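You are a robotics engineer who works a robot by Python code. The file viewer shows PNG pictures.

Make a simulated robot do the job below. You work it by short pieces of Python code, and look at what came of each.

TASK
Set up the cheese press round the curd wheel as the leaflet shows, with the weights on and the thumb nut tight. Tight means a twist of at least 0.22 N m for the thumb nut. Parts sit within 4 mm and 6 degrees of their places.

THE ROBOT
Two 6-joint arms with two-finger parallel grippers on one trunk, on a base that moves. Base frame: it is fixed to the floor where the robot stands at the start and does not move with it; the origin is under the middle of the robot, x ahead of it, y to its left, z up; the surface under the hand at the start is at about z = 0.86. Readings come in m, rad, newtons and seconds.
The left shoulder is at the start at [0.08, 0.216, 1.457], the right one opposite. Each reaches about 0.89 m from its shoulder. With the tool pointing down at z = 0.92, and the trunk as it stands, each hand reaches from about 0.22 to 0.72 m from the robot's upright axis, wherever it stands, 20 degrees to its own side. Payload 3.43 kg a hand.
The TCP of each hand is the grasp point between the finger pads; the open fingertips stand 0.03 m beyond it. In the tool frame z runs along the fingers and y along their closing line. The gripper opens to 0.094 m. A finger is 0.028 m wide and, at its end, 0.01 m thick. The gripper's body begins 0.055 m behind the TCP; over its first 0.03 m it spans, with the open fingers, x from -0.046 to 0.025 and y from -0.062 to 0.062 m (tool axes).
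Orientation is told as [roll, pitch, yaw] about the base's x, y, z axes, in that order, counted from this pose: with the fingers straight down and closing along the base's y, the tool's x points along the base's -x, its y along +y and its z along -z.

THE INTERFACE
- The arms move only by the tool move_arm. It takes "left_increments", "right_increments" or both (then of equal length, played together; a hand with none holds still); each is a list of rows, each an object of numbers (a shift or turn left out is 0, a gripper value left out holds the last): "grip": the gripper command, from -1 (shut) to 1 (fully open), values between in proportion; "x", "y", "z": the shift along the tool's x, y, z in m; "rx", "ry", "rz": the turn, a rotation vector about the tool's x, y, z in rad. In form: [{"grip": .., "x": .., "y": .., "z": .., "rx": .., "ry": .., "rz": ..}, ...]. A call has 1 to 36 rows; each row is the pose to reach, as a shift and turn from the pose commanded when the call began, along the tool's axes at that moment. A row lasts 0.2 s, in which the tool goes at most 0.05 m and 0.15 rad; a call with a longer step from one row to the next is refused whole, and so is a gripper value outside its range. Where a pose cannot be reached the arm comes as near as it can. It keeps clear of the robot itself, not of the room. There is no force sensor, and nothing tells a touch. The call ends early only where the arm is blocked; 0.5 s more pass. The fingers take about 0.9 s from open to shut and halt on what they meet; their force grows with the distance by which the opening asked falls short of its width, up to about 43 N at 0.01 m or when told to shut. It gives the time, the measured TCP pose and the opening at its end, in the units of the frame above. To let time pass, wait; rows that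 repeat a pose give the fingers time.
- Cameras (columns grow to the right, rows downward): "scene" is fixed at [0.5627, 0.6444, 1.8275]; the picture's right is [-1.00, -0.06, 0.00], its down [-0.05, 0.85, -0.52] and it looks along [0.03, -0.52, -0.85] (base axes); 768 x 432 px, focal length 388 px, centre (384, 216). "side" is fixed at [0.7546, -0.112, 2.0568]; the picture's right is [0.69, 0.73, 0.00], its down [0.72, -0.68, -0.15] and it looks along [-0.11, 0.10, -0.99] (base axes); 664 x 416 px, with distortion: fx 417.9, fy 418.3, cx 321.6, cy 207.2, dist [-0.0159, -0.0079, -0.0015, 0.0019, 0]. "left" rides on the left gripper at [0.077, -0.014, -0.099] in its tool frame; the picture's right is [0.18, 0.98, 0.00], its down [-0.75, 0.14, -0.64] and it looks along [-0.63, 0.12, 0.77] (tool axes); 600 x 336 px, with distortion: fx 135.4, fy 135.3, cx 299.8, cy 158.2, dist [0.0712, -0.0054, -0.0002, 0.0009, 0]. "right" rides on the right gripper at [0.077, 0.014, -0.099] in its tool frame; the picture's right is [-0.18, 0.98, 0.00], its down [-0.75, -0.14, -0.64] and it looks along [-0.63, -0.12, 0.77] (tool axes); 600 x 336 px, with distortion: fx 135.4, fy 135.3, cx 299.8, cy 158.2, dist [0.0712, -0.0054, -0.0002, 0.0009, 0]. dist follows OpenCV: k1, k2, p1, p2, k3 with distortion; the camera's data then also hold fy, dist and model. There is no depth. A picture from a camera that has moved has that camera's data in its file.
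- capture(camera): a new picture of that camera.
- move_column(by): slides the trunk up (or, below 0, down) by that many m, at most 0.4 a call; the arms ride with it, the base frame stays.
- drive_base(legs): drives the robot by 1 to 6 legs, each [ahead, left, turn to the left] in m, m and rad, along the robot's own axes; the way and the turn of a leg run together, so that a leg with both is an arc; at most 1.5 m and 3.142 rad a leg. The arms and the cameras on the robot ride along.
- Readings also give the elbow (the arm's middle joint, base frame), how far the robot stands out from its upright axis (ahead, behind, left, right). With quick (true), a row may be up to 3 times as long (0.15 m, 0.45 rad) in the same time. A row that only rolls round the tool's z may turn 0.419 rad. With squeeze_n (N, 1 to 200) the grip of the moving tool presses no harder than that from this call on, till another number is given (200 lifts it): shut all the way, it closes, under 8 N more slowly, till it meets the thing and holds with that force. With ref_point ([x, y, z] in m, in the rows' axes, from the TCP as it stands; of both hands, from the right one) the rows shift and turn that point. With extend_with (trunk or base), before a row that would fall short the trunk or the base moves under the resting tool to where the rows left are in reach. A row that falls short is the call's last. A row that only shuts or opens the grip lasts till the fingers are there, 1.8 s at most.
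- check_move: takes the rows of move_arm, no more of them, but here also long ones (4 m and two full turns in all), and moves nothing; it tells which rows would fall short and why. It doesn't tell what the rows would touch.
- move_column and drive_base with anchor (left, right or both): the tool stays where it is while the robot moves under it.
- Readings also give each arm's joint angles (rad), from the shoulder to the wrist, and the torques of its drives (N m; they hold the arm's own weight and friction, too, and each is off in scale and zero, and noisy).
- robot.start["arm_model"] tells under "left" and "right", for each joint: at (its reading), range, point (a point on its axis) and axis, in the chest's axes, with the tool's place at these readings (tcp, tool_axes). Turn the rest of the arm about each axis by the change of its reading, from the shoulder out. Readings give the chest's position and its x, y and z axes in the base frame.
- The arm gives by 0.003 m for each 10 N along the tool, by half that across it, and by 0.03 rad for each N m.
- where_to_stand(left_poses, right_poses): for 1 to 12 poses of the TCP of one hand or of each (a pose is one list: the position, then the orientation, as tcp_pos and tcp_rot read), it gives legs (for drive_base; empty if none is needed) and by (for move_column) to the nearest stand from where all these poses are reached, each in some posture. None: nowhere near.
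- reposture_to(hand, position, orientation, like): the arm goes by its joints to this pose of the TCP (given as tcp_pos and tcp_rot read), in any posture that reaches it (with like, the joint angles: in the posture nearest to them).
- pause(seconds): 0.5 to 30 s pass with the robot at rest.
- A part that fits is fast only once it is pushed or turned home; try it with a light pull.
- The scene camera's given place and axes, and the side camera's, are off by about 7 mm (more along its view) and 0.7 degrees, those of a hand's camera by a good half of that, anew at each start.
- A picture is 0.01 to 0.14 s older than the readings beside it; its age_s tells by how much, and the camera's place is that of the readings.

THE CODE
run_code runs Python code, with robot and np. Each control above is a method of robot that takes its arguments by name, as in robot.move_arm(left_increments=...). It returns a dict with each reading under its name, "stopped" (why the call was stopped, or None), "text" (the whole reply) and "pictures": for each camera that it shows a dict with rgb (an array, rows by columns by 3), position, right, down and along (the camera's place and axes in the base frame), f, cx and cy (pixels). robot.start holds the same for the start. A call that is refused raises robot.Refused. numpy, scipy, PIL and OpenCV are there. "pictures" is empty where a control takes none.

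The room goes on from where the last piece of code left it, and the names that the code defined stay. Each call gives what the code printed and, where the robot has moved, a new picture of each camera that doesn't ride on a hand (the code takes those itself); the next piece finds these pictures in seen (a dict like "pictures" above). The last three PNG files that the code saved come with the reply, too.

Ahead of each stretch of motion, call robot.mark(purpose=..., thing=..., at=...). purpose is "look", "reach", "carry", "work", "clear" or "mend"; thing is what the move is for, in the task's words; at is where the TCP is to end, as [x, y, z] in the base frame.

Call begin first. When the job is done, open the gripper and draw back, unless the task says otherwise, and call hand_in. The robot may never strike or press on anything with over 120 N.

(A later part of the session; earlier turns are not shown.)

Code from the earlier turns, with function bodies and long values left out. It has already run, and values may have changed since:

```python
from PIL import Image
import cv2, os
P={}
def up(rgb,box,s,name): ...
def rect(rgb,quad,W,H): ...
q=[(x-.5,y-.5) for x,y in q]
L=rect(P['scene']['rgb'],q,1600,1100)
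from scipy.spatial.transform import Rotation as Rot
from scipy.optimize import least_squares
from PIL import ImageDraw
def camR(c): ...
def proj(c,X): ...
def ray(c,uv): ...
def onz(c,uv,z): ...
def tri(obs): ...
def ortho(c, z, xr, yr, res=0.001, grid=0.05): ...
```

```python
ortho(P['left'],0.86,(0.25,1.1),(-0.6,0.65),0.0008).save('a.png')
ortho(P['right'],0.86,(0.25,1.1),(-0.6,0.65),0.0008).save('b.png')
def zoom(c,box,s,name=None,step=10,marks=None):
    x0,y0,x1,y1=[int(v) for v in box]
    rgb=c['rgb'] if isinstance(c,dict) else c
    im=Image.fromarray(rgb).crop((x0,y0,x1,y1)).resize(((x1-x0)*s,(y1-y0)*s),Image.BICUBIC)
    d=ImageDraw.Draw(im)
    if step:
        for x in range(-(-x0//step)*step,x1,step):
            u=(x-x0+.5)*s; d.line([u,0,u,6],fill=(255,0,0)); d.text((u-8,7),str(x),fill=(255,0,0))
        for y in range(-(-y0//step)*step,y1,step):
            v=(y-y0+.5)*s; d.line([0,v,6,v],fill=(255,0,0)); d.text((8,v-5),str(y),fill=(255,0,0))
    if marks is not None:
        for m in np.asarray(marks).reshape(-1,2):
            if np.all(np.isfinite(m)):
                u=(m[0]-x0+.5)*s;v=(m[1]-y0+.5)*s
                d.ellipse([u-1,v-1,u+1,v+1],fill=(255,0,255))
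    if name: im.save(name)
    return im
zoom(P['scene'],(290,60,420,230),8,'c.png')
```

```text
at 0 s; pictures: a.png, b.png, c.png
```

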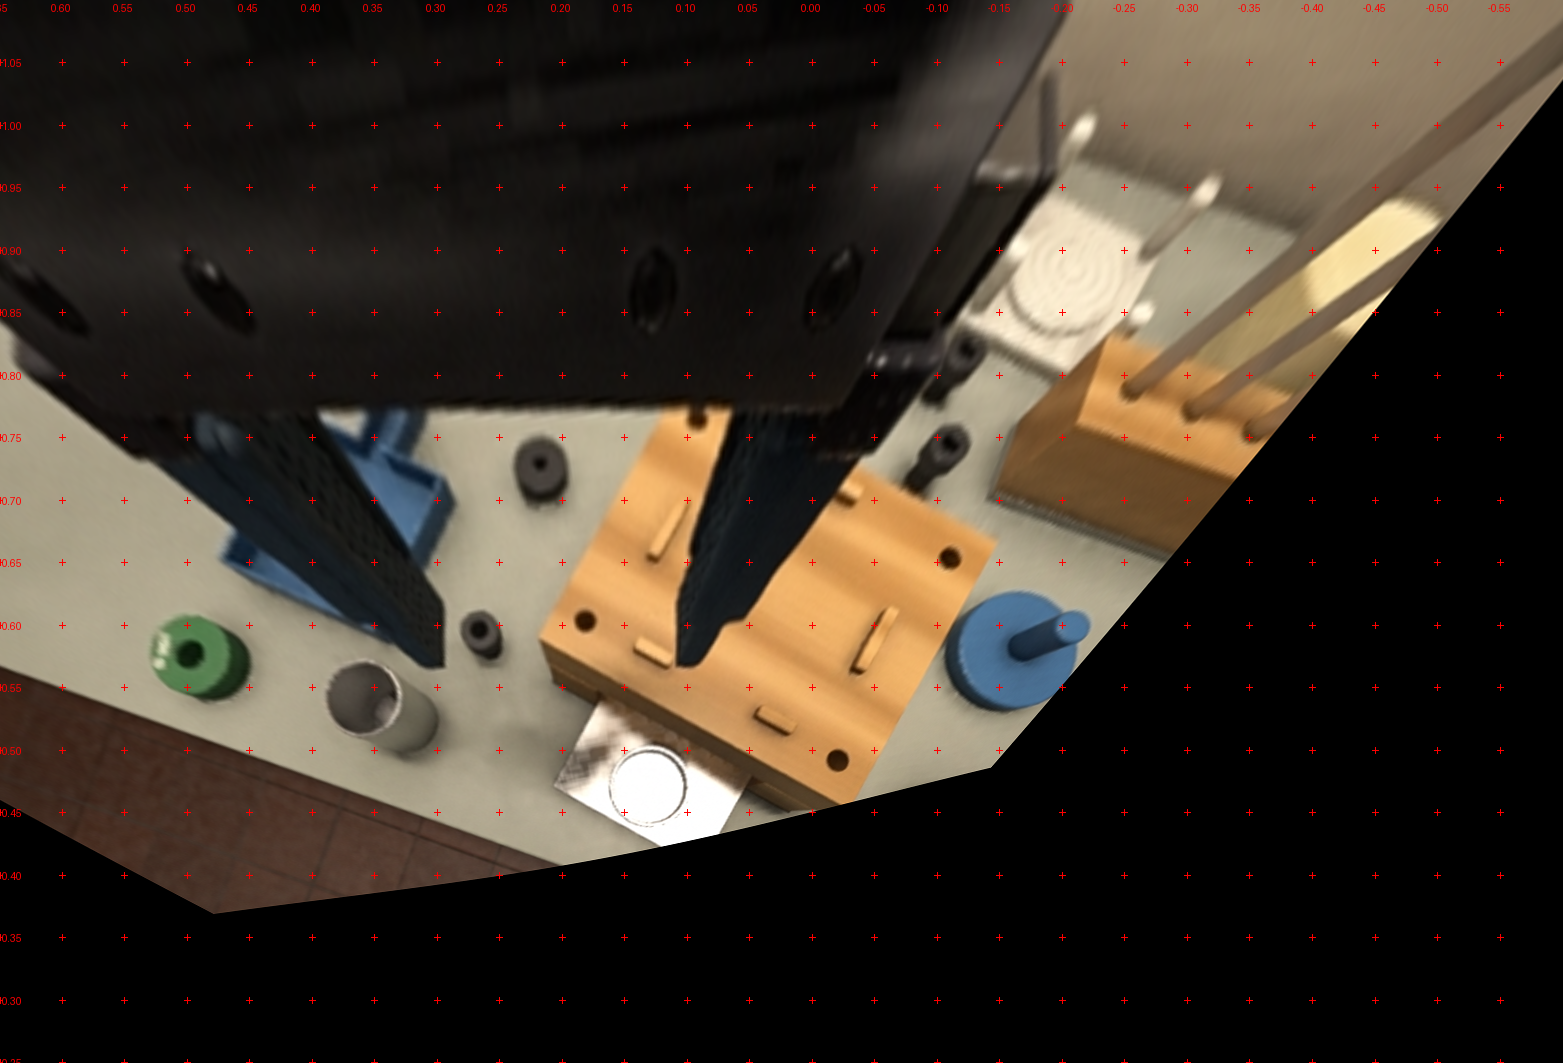

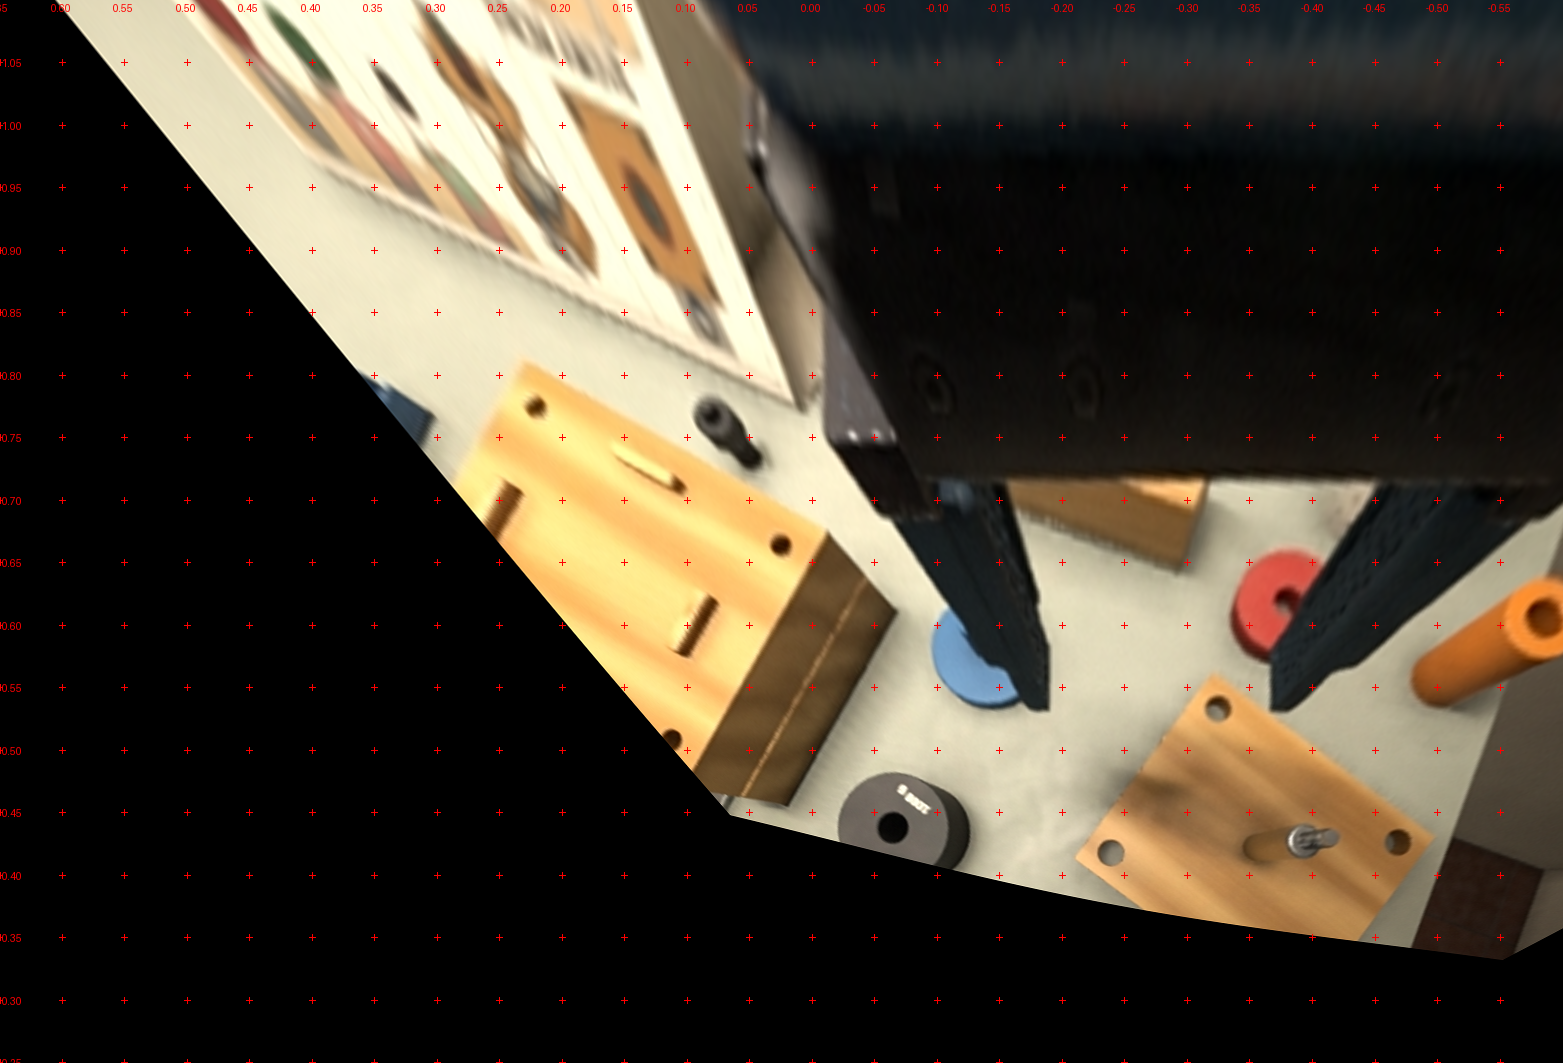

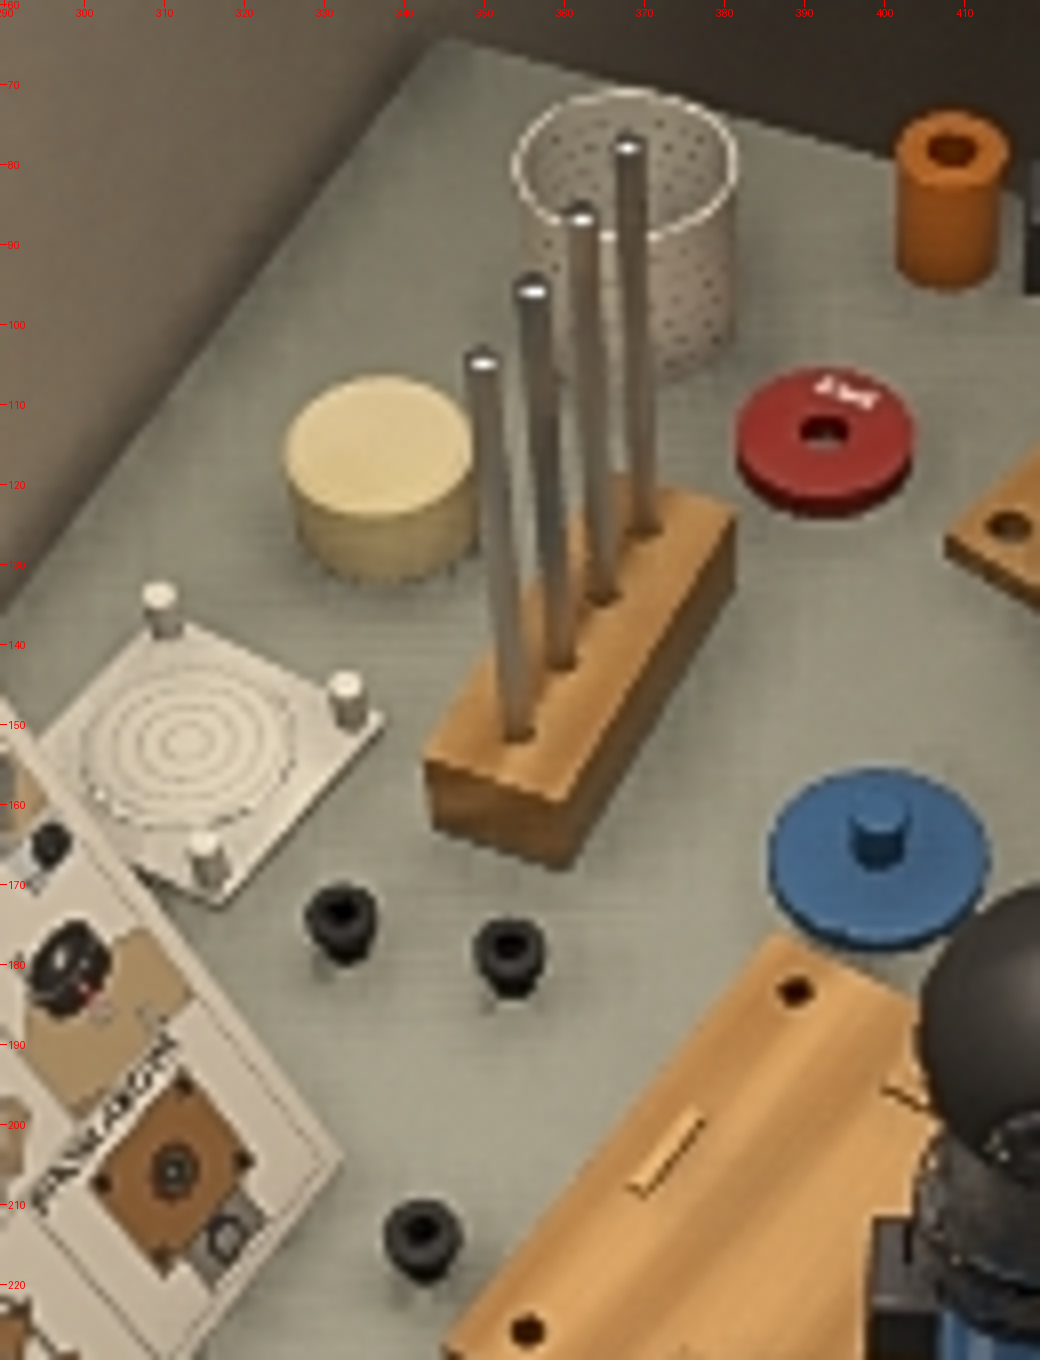

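```python
def fromortho(c,u,v,z=0.86,xr1=1.1,yr1=0.65,res=0.0008):
    return proj(c,np.array([xr1-v*res,yr1-u*res,z]))
picks={ # side, scene, left, right (ortho px)
'A':[(659,538),(702,530),(697,420),(536,407)],
'B':[(853,647),(897,641),(950,558),(780,545)],
'C':[(765,803),None,(837,760),(671,740)],
'D':[(571,693),(612,687),(585,621),None],
'b1':[(1211,735),(1210,740),None,(1218,708)],
'b2':[(1382,862),None,None,(1398,842)],
'b3':[(1281,1001),(1280,1006),None,None],
'b4':[None,(1107,878),None,(1111,852)],
'green':[(217,675),(212,677),(190,654),None],
'red':[(1277,632),(1275,638),None,(1288,600)],
'black':[(917,858),None,None,(893,827)],
'nut':[(542,501),(541,503),(540,463),None],
'u1':[(485,663),(493,664),(479,629),None],
'u2':[(744,475),(753,476),None,(712,415)],
'u3':[(910,499),(918,501),(950,443),None],
'u4':[(926,414),(934,416),(967,351),None],
'cup':[(396,737),(418,738),(363,697),None],
'orange':[(1461,705),(1511,703),None,(1543,617)],
'mould':[(1409,523),(1490,513),None,None],
'curd':[(1219,399),(1252,397),None,None],
'foll':[(989,672),(984,678),(1015,649),None],
'knob':[(990,676),(1004,680),(1073,627),None],
'ring':[(643,800),(638,803),(648,786),None],
'p1':[(1014,237),None,(1085,124),None],
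'p2':[(1120,294),(1137,295),(1210,188),None],
'p3':[(1063,400),(1081,401),(1143,313),None],
'p4':[(958,343),(972,343),(1018,247),None],
'r1':[(1031,506),(1318,447),None,None],
'r2':[(1090,527),(1378,469),None,None],
'r3':[(1149,548),(1438,492),None,None],
'r4':[(1206,570),(1502,514),None,None],
'drain':[(1038,319),(1038,325),(1073,273),None],
}
cn=['side','scene','left','right']
PX={k:{cn[i]:fromortho(P[cn[i]],*p) for i,p in enumerate(v) if p} for k,v in picks.items()}
X0={}
for k,v in PX.items():
    X0[k],e=tri([(P[c],uv) for c,uv in v.items()]); print(k,X0[k],e)
```

```text
A [0.6772 0.1127 0.9181] [array([1.2, 0.6]), array([-2.6, -3. ]), array([ 0.3, -2.9]), array([ 8.2, -3.2])]
B [ 0.594  -0.0355  0.9185] [array([1. , 0.6]), array([-2.7, -3.2]), array([ 1.3, -4.5]), array([ 6.3, -3.8])]
C [0.4789 0.0281 0.9199] [array([0.9, 2.2]), array([-1.2, -2. ]), array([13. , -6.8])]
D [0.5563 0.182  0.9184] [array([ 1.1, -0.7]), array([-1.9, -2.7]), array([ 2.3, -4.2])]
b1 [ 0.5155 -0.3139  0.8756] [array([ 0.7, -0.5]), array([-1.9, -2.5]), array([ 1.1, -5.2])]
b2 [ 0.4215 -0.4458  0.8872] [array([1.3, 0.4]), array([-4., -2.])]
b3 [ 0.2963 -0.3757  0.8575] [array([-0.5, -0.4]), array([-0.5,  0.2])]
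b4 [ 0.4081 -0.2365  0.8619] [array([-3.1, -0.7]), array([  0.6, -11.2])]
green [0.5628 0.4771 0.872 ] [array([ 1.7, -1.2]), array([-1.8, -2.6]), array([ 1.1, -3.2])]
red [ 0.5953 -0.3649  0.8766] [array([ 0.5, -1.1]), array([-1.6, -2.6]), array([ 1. , -3.5])]
black [ 0.4291 -0.0873  0.8952] [array([0.5, 2. ]), array([ 7.8, -8.3])]
nut [0.7    0.2164 0.8766] [array([ 1.1, -1. ]), array([-1.4, -2.9]), array([ 1.3, -2.5])]
u1 [0.574  0.2585 0.883 ] [array([ 1.1, -0.6]), array([-1.9, -2.4]), array([ 1.9, -3.5])]
u2 [0.7225 0.052  0.8805] [array([0.5, 0.5]), array([-2. , -2.5]), array([ 3.1, -3.9])]
u3 [ 0.7012 -0.073   0.887 ] [array([ 1.3, -1.6]), array([-1.6, -2.4]), array([ 0.7, -3.2])]
u4 [ 0.7673 -0.0858  0.8861] [array([ 1.1, -1.7]), array([-1.5, -2.3]), array([ 0.8, -2.7])]
cup [0.5182 0.3244 0.9006] [array([ 1.4, -1.5]), array([-2.6, -2.1]), array([ 1. , -4.8])]
orange [ 0.5462 -0.4923  0.9218] [array([ 1.3, -1.8]), array([-1.9, -2. ]), array([-1.6, -3.6])]
mould [ 0.6832 -0.4569  0.9286] [array([-0.8, -0.6]), array([-0.8,  0.2])]
curd [ 0.7779 -0.3205  0.8897] [array([-0.7, -0.5]), array([-0.7,  0.1])]
foll [ 0.5642 -0.1358  0.8736] [array([ 1.2, -1.3]), array([-2. , -2.5]), array([ 1. , -5.7])]
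knob [ 0.5637 -0.1349  0.8985] [array([ 1.2, -2. ]), array([-2.3, -3.5]), array([ 5.3, -6.2])]
ring [0.4631 0.1359 0.8632] [array([0.8, 0.3]), array([-1.9, -1.8]), array([ 2.9, -6.7])]
p1 [ 0.9074 -0.1567  0.8992] [array([ 1.3, -0.2]), array([-1.5, -0.4])]
p2 [ 0.8599 -0.236   0.8958] [array([ 1.2, -2. ]), array([-1.7, -2.3]), array([ 0.6, -2.8])]
p3 [ 0.7778 -0.1922  0.8955] [array([ 1.1, -1.8]), array([-1.7, -2.2]), array([ 0.6, -3. ])]
p4 [ 0.8225 -0.1097  0.8945] [array([ 1.5, -1.9]), array([-1.6, -2.5]), array([ 0.5, -2.9])]
r1 [ 0.7037 -0.1638  1.0813] [array([-0.9, -0.6]), array([-0.9,  0.2])]
r2 [ 0.6902 -0.2023  1.08  ] [array([-0.8, -0.6]), array([-0.8,  0.1])]
r3 [ 0.6762 -0.241   1.0785] [array([-0.9, -0.6]), array([-0.8,  0.2])]
r4 [ 0.6622 -0.2779  1.0808] [array([-0.8, -0.6]), array([-0.8,  0.2])]
drain [ 0.8414 -0.1753  0.8762] [array([ 0.6, -1.7]), array([-1.4, -2.1]), array([ 1.3, -2.1])]
at 0 s; pictures: none, as the robot has not moved
```

```python
from scipy.ndimage import map_coordinates, gaussian_filter, gaussian_filter1d
def samp(c,X,lin=False):
    uv=np.nan_to_num(proj(c,X),nan=-50)
    key='_f'
    if key not in c:
        from scipy.ndimage import spline_filter
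        c[key]=[spline_filter(c['rgb'][...,i].astype(float),order=3) for i in range(3)]
    return np.stack([map_coordinates(c[key][i],[uv[...,1],uv[...,0]],order=3,prefilter=False,mode='nearest') for i in range(3)],-1)
def fitcircle(c,uv,z,r,w=None,arc=None,sign=0,fixr=False,n=72,it=3):
    C=onz(c,uv,z) if len(uv)==2 else np.array([uv[0],uv[1],z],float)
    th=np.linspace(0,2*np.pi,n,endpoint=False) if arc is None else np.radians(np.concatenate([np.linspace(a,b,max(5,int(n*(b-a)/360))) for a,b in np.reshape(arc,(-1,2))]))
    D=np.stack([np.cos(th),np.sin(th),0*th],-1)
    w=w or max(0.003,0.25*r)
    for k in range(it):
        s=np.linspace(-w,w,41)
        I=samp(c,C+D[:,None]*(r+s)[None,:,None])
        G=gaussian_filter1d(I,1.5,axis=1,order=1)
        g=np.linalg.norm(G,axis=2) if sign==0 else sign*G.sum(2)
        g=g*np.exp(-0.5*(s/(w*1.2))**2) if k==0 else g
        j=np.clip(g.argmax(1),1,39); a=np.arange(len(th))
        den=(g[a,j-1]-2*g[a,j]+g[a,j+1]); dj=np.clip(0.5*(g[a,j-1]-g[a,j+1])/np.where(abs(den)>1e-9,den,-1e-9),-1,1)
        rr=r+s[j]+dj*(s[1]-s[0]); E=C+D*rr[:,None]
        ok=(j>1)&(j<39)
        if ok.sum()<5: ok[:]=True
        f=lambda p:(np.linalg.norm(E[ok,:2]-p[:2],axis=1)-(r if fixr else p[2]))
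        o=least_squares(f,[C[0],C[1],r],loss='cauchy',f_scale=0.0003,x_scale=0.001)
        C=np.array([o.x[0],o.x[1],z]); r=r if fixr else o.x[2]; w=max(w*0.75,0.002)
    return dict(C=C,r=r,E=E[ok],rms=np.median(abs(o.fun)),uv=proj(c,C),c=c)
def tile(c,C,half,px=200,pts=None,circ=None,label=''):
    s=np.linspace(half,-half,px); Y,X=np.meshgrid(C[1]+s,C[0]+s)
    im=Image.fromarray(np.clip(samp(c,np.stack([X,Y,np.full_like(X,C[2])],-1)),0,255).astype(np.uint8))
    d=ImageDraw.Draw(im); T=lambda p:((C[1]+half-p[1])/(2*half)*(px-1),(C[0]+half-p[0])/(2*half)*(px-1))
    if circ:
        for a in np.linspace(0,2*np.pi,36): d.point(T(C+circ*np.array([np.cos(a),np.sin(a),0])),fill=(0,255,255))
    if pts is not None:
        for p in pts: d.point(T(p),fill=(255,0,255))
    u,v=T(C); d.line([u-2,v,u+2,v],fill=(0,255,0)); d.line([u,v-2,u,v+2],fill=(0,255,0))
    d.text((2,2),label,fill=(255,0,0)); return im
def mont(ims,ncol,name):
    w=max(i.width for i in ims);h=max(i.height for i in ims)
    M=Image.new('RGB',(w*ncol,h*(-(-len(ims)//ncol))))
    for k,i in enumerate(ims): M.paste(i,((k%ncol)*w,(k//ncol)*h))
    M.save(name)
def showfit(F,label='',px=200): return tile(F['c'],F['C'],F['r']*1.5+0.004,px,F['E'],F['r'],label+' r%.1f'%(F['r']*1e3))
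rad={'A':.0065,'B':.0065,'C':.0065,'D':.0065,'b1':.0095,'b2':.0095,'b3':.0095,'b4':.0095,'green':.029,'red':.038,'black':.038,'nut':.02,'u1':.0065,'u2':.0065,'u3':.0065,'u4':.0065,'cup':.025,'orange':.0105,'mould':.046,'curd':.041,'foll':.043,'knob':.009,'ring':.028,'p2':.006,'p3':.006}
ims=[];FC={}
for k,r in rad.items():
    for c,uv in PX[k].items():
        F=fitcircle(P[c],uv,X0[k][2],r,sign=1 if k in('A','B','C','D','u1','u2','u3','u4','orange') else 0); FC[k,c]=F; ims.append(showfit(F,k+' '+c,160))
mont(ims[:40],8,'a.png');mont(ims[40:],8,'b.png')
```

```text
at 0 s; pictures: a.png, b.png
```

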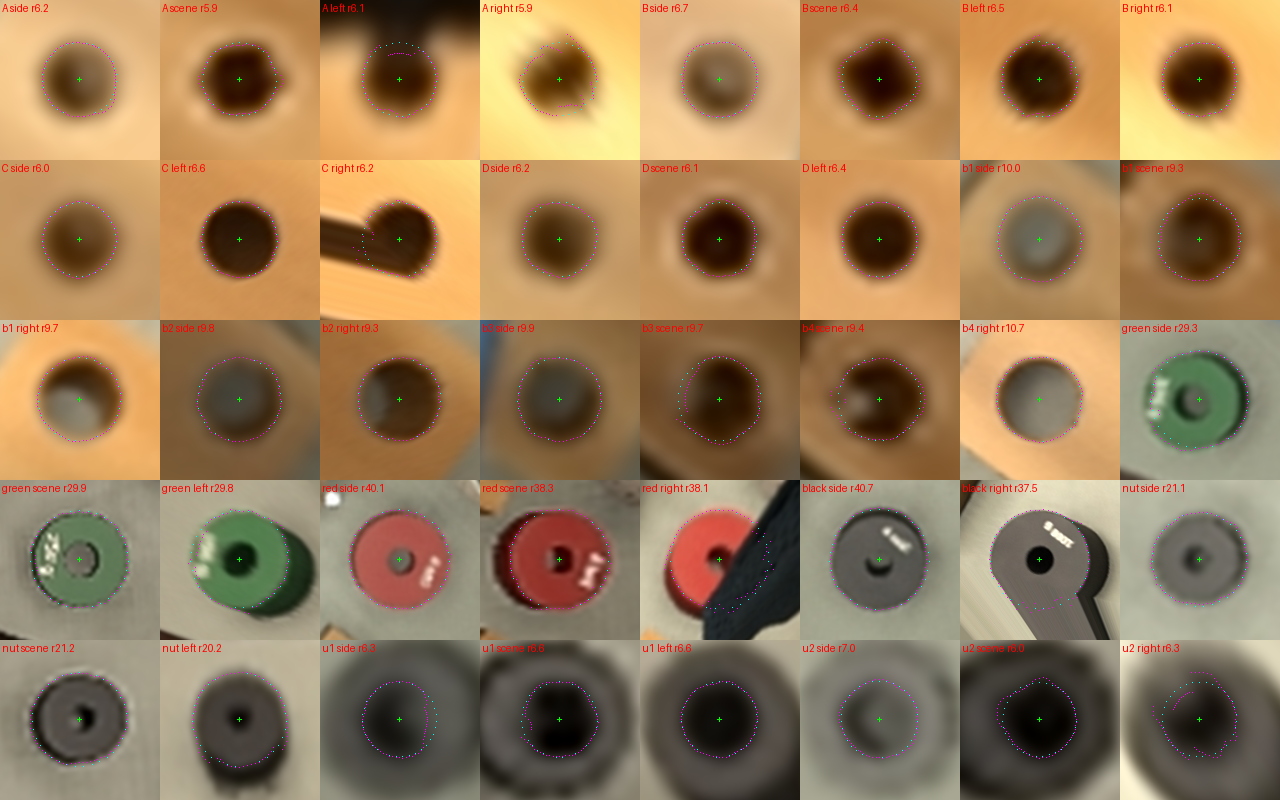

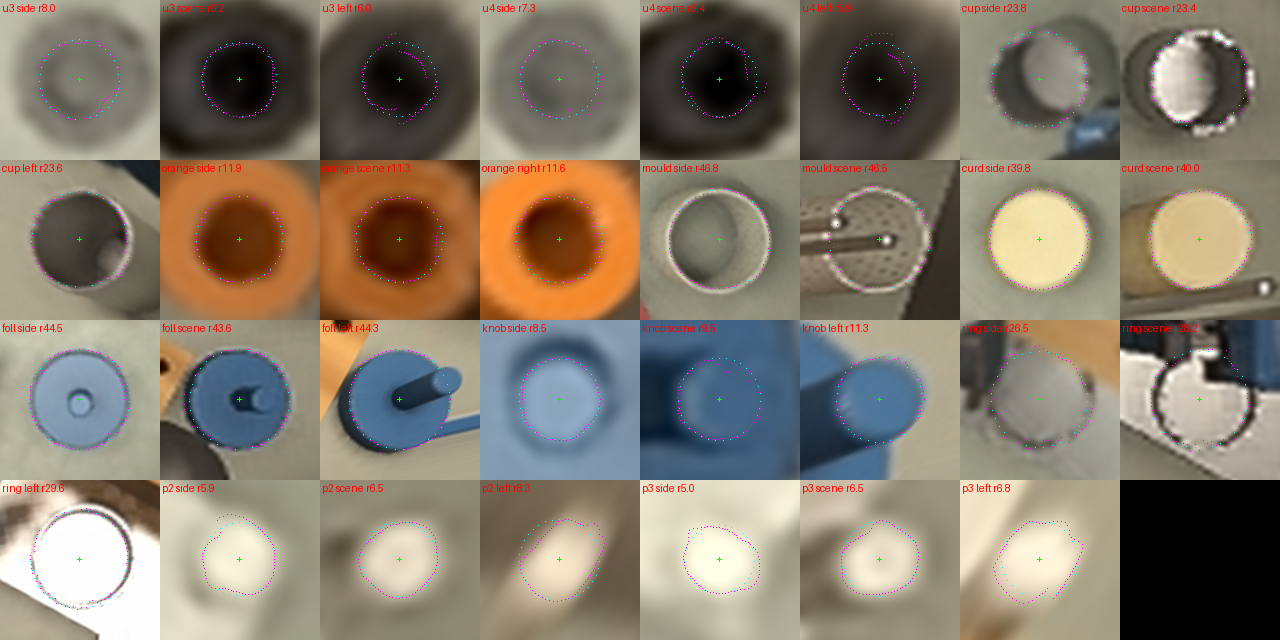

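```python
R0=np.diag([-1.,1,-1])
def rpy2R(r): return Rot.from_euler('xyz',r).as_matrix()@R0
def R2rpy(R): return Rot.from_matrix(R@R0.T).as_euler('xyz')
S=robot.start
for h in ['left','right']:
    p=np.array(S[h+'_tcp_pos']);R=rpy2R(S[h+'_tcp_rot'])
    c=P[h]; print(h,R.T@(c['position']-p),camR(c)@R)
r=robot.capture(camera='left'); print(r['text'])
ims=[]
for h in ['left','right']:
    p=np.array(S[h+'_tcp_pos']);R=rpy2R(S[h+'_tcp_rot'])
    pts=[]
    for sy in (-1,1):
        for x in (-.014,.014):
            for y in (.047,.057): 
                for z in (0.03,0,-0.03): pts.append([x,sy*y,z])
    for x in (-.046,.025):
        for y in (-.062,.062): pts.append([x,y,-.055])
    ims.append(zoom(P[h],(150,100,450,260),5,marks=proj(P[h],p+np.array(pts)@R.T)))
mont(ims,1,'a.png')
mont([zoom(P['scene'],(385,160,465,280),8),zoom(P['scene'],(405,25,485,145),8)],2,'b.png')
mont([zoom(P['side'],(295,65,385,155),8),zoom(P['side'],(150,180,240,270),8)],2,'c.png')
```

```text
left [ 0.0783 -0.0156 -0.0993] [[ 0.1857  0.9826 -0.0006]
 [-0.7539  0.1421 -0.6414]
 [-0.6302  0.1196  0.7672]]
right [ 0.0769  0.0135 -0.0979] [[-0.1837  0.983  -0.0003]
 [-0.7541 -0.1411 -0.6414]
 [-0.6305 -0.1176  0.7672]]
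taken
at 0 s; pictures: a.png, b.png, c.png
```

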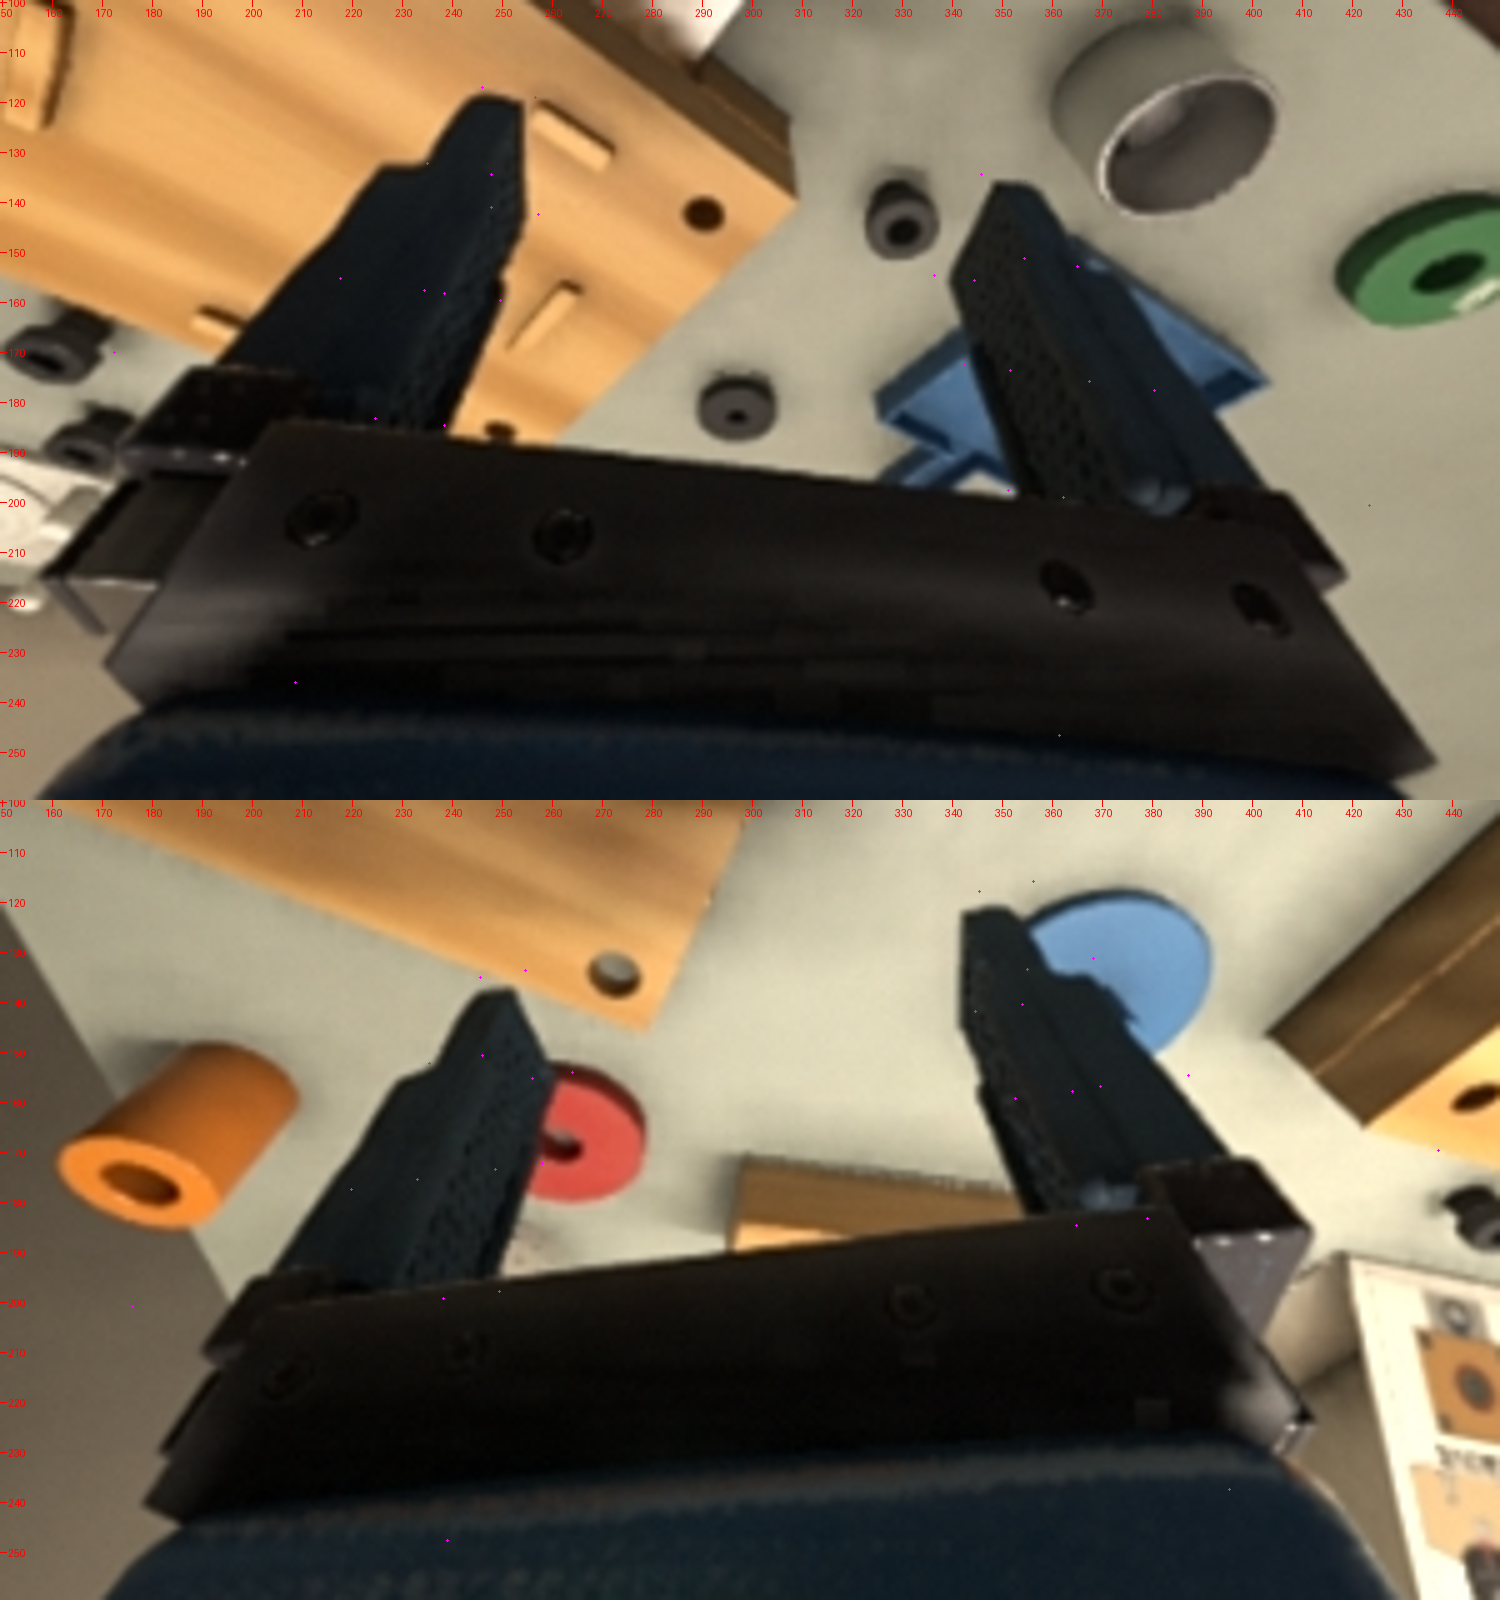

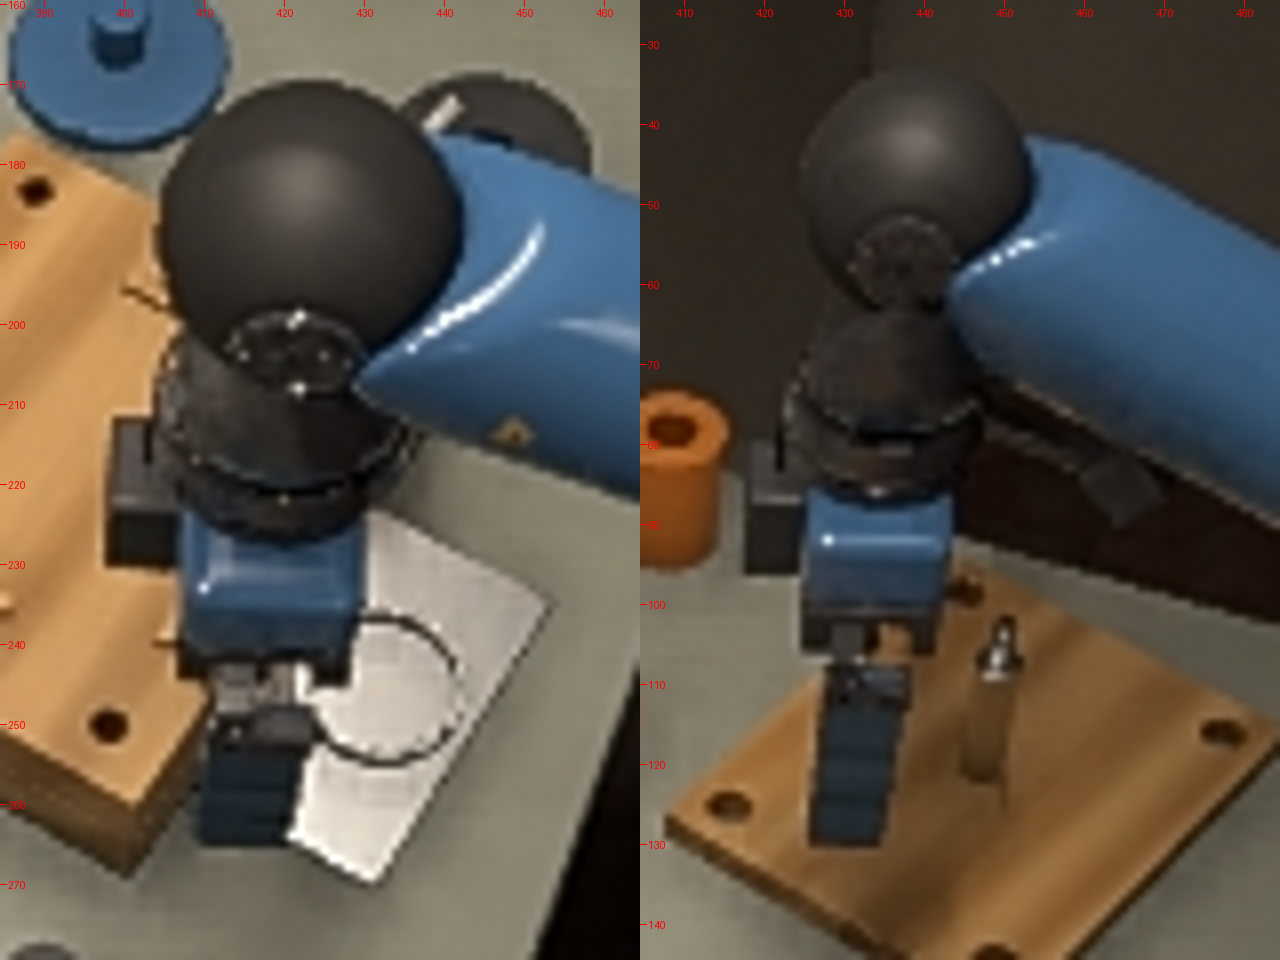

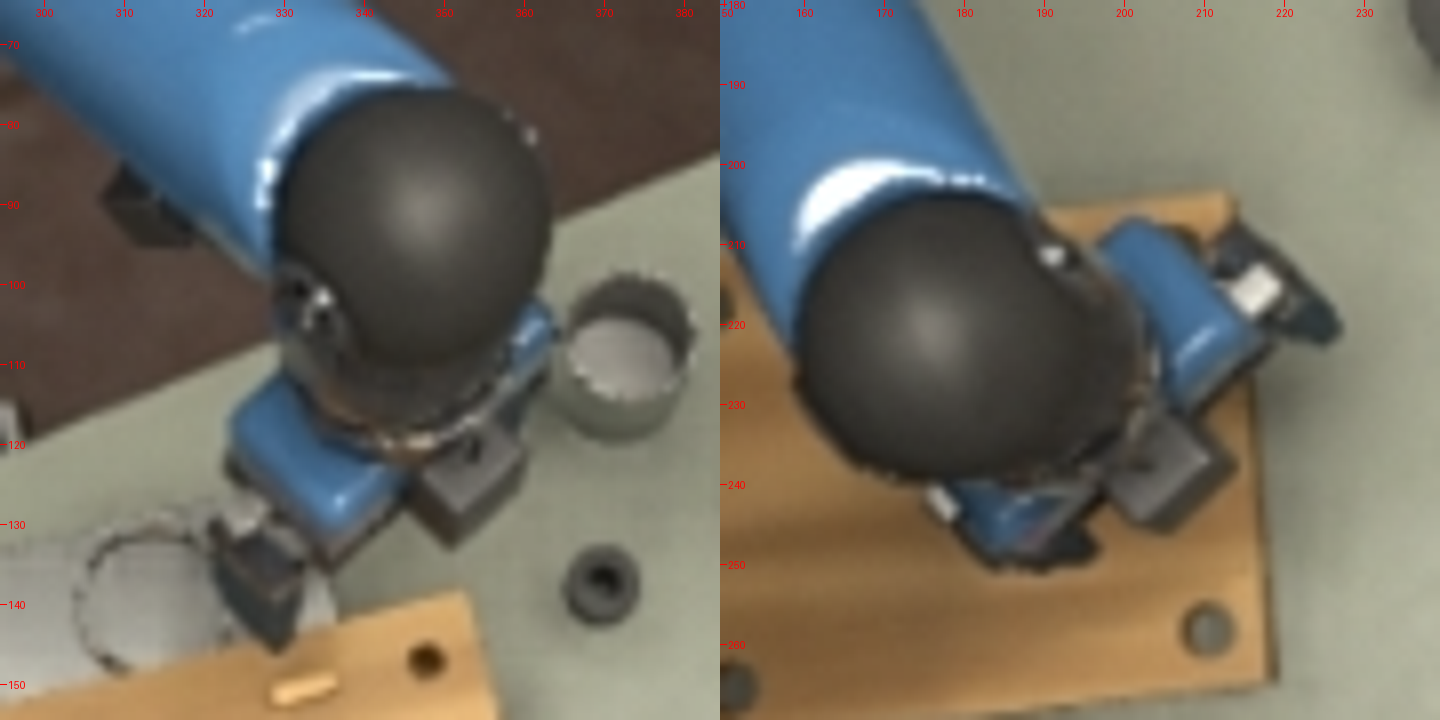

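```python
def gam(rgb,g=0.5): return (255*(rgb/255.)**g).astype(np.uint8)
gl,gr=gam(P['left']['rgb']),gam(P['right']['rgb'])
mont([zoom(gl,(232,112,272,152),10,step=5),zoom(gl,(328,128,368,168),10,step=5),zoom(gr,(230,130,270,170),10,step=5),zoom(gr,(328,114,368,154),10,step=5)],4,'a.png')
mont([zoom(gl,(165,175,275,245),7),zoom(gl,(335,190,445,260),7),zoom(gr,(165,185,275,255),7),zoom(gr,(315,170,425,240),7)],2,'b.png')
```

```text
at 0 s; pictures: a.png, b.png
```

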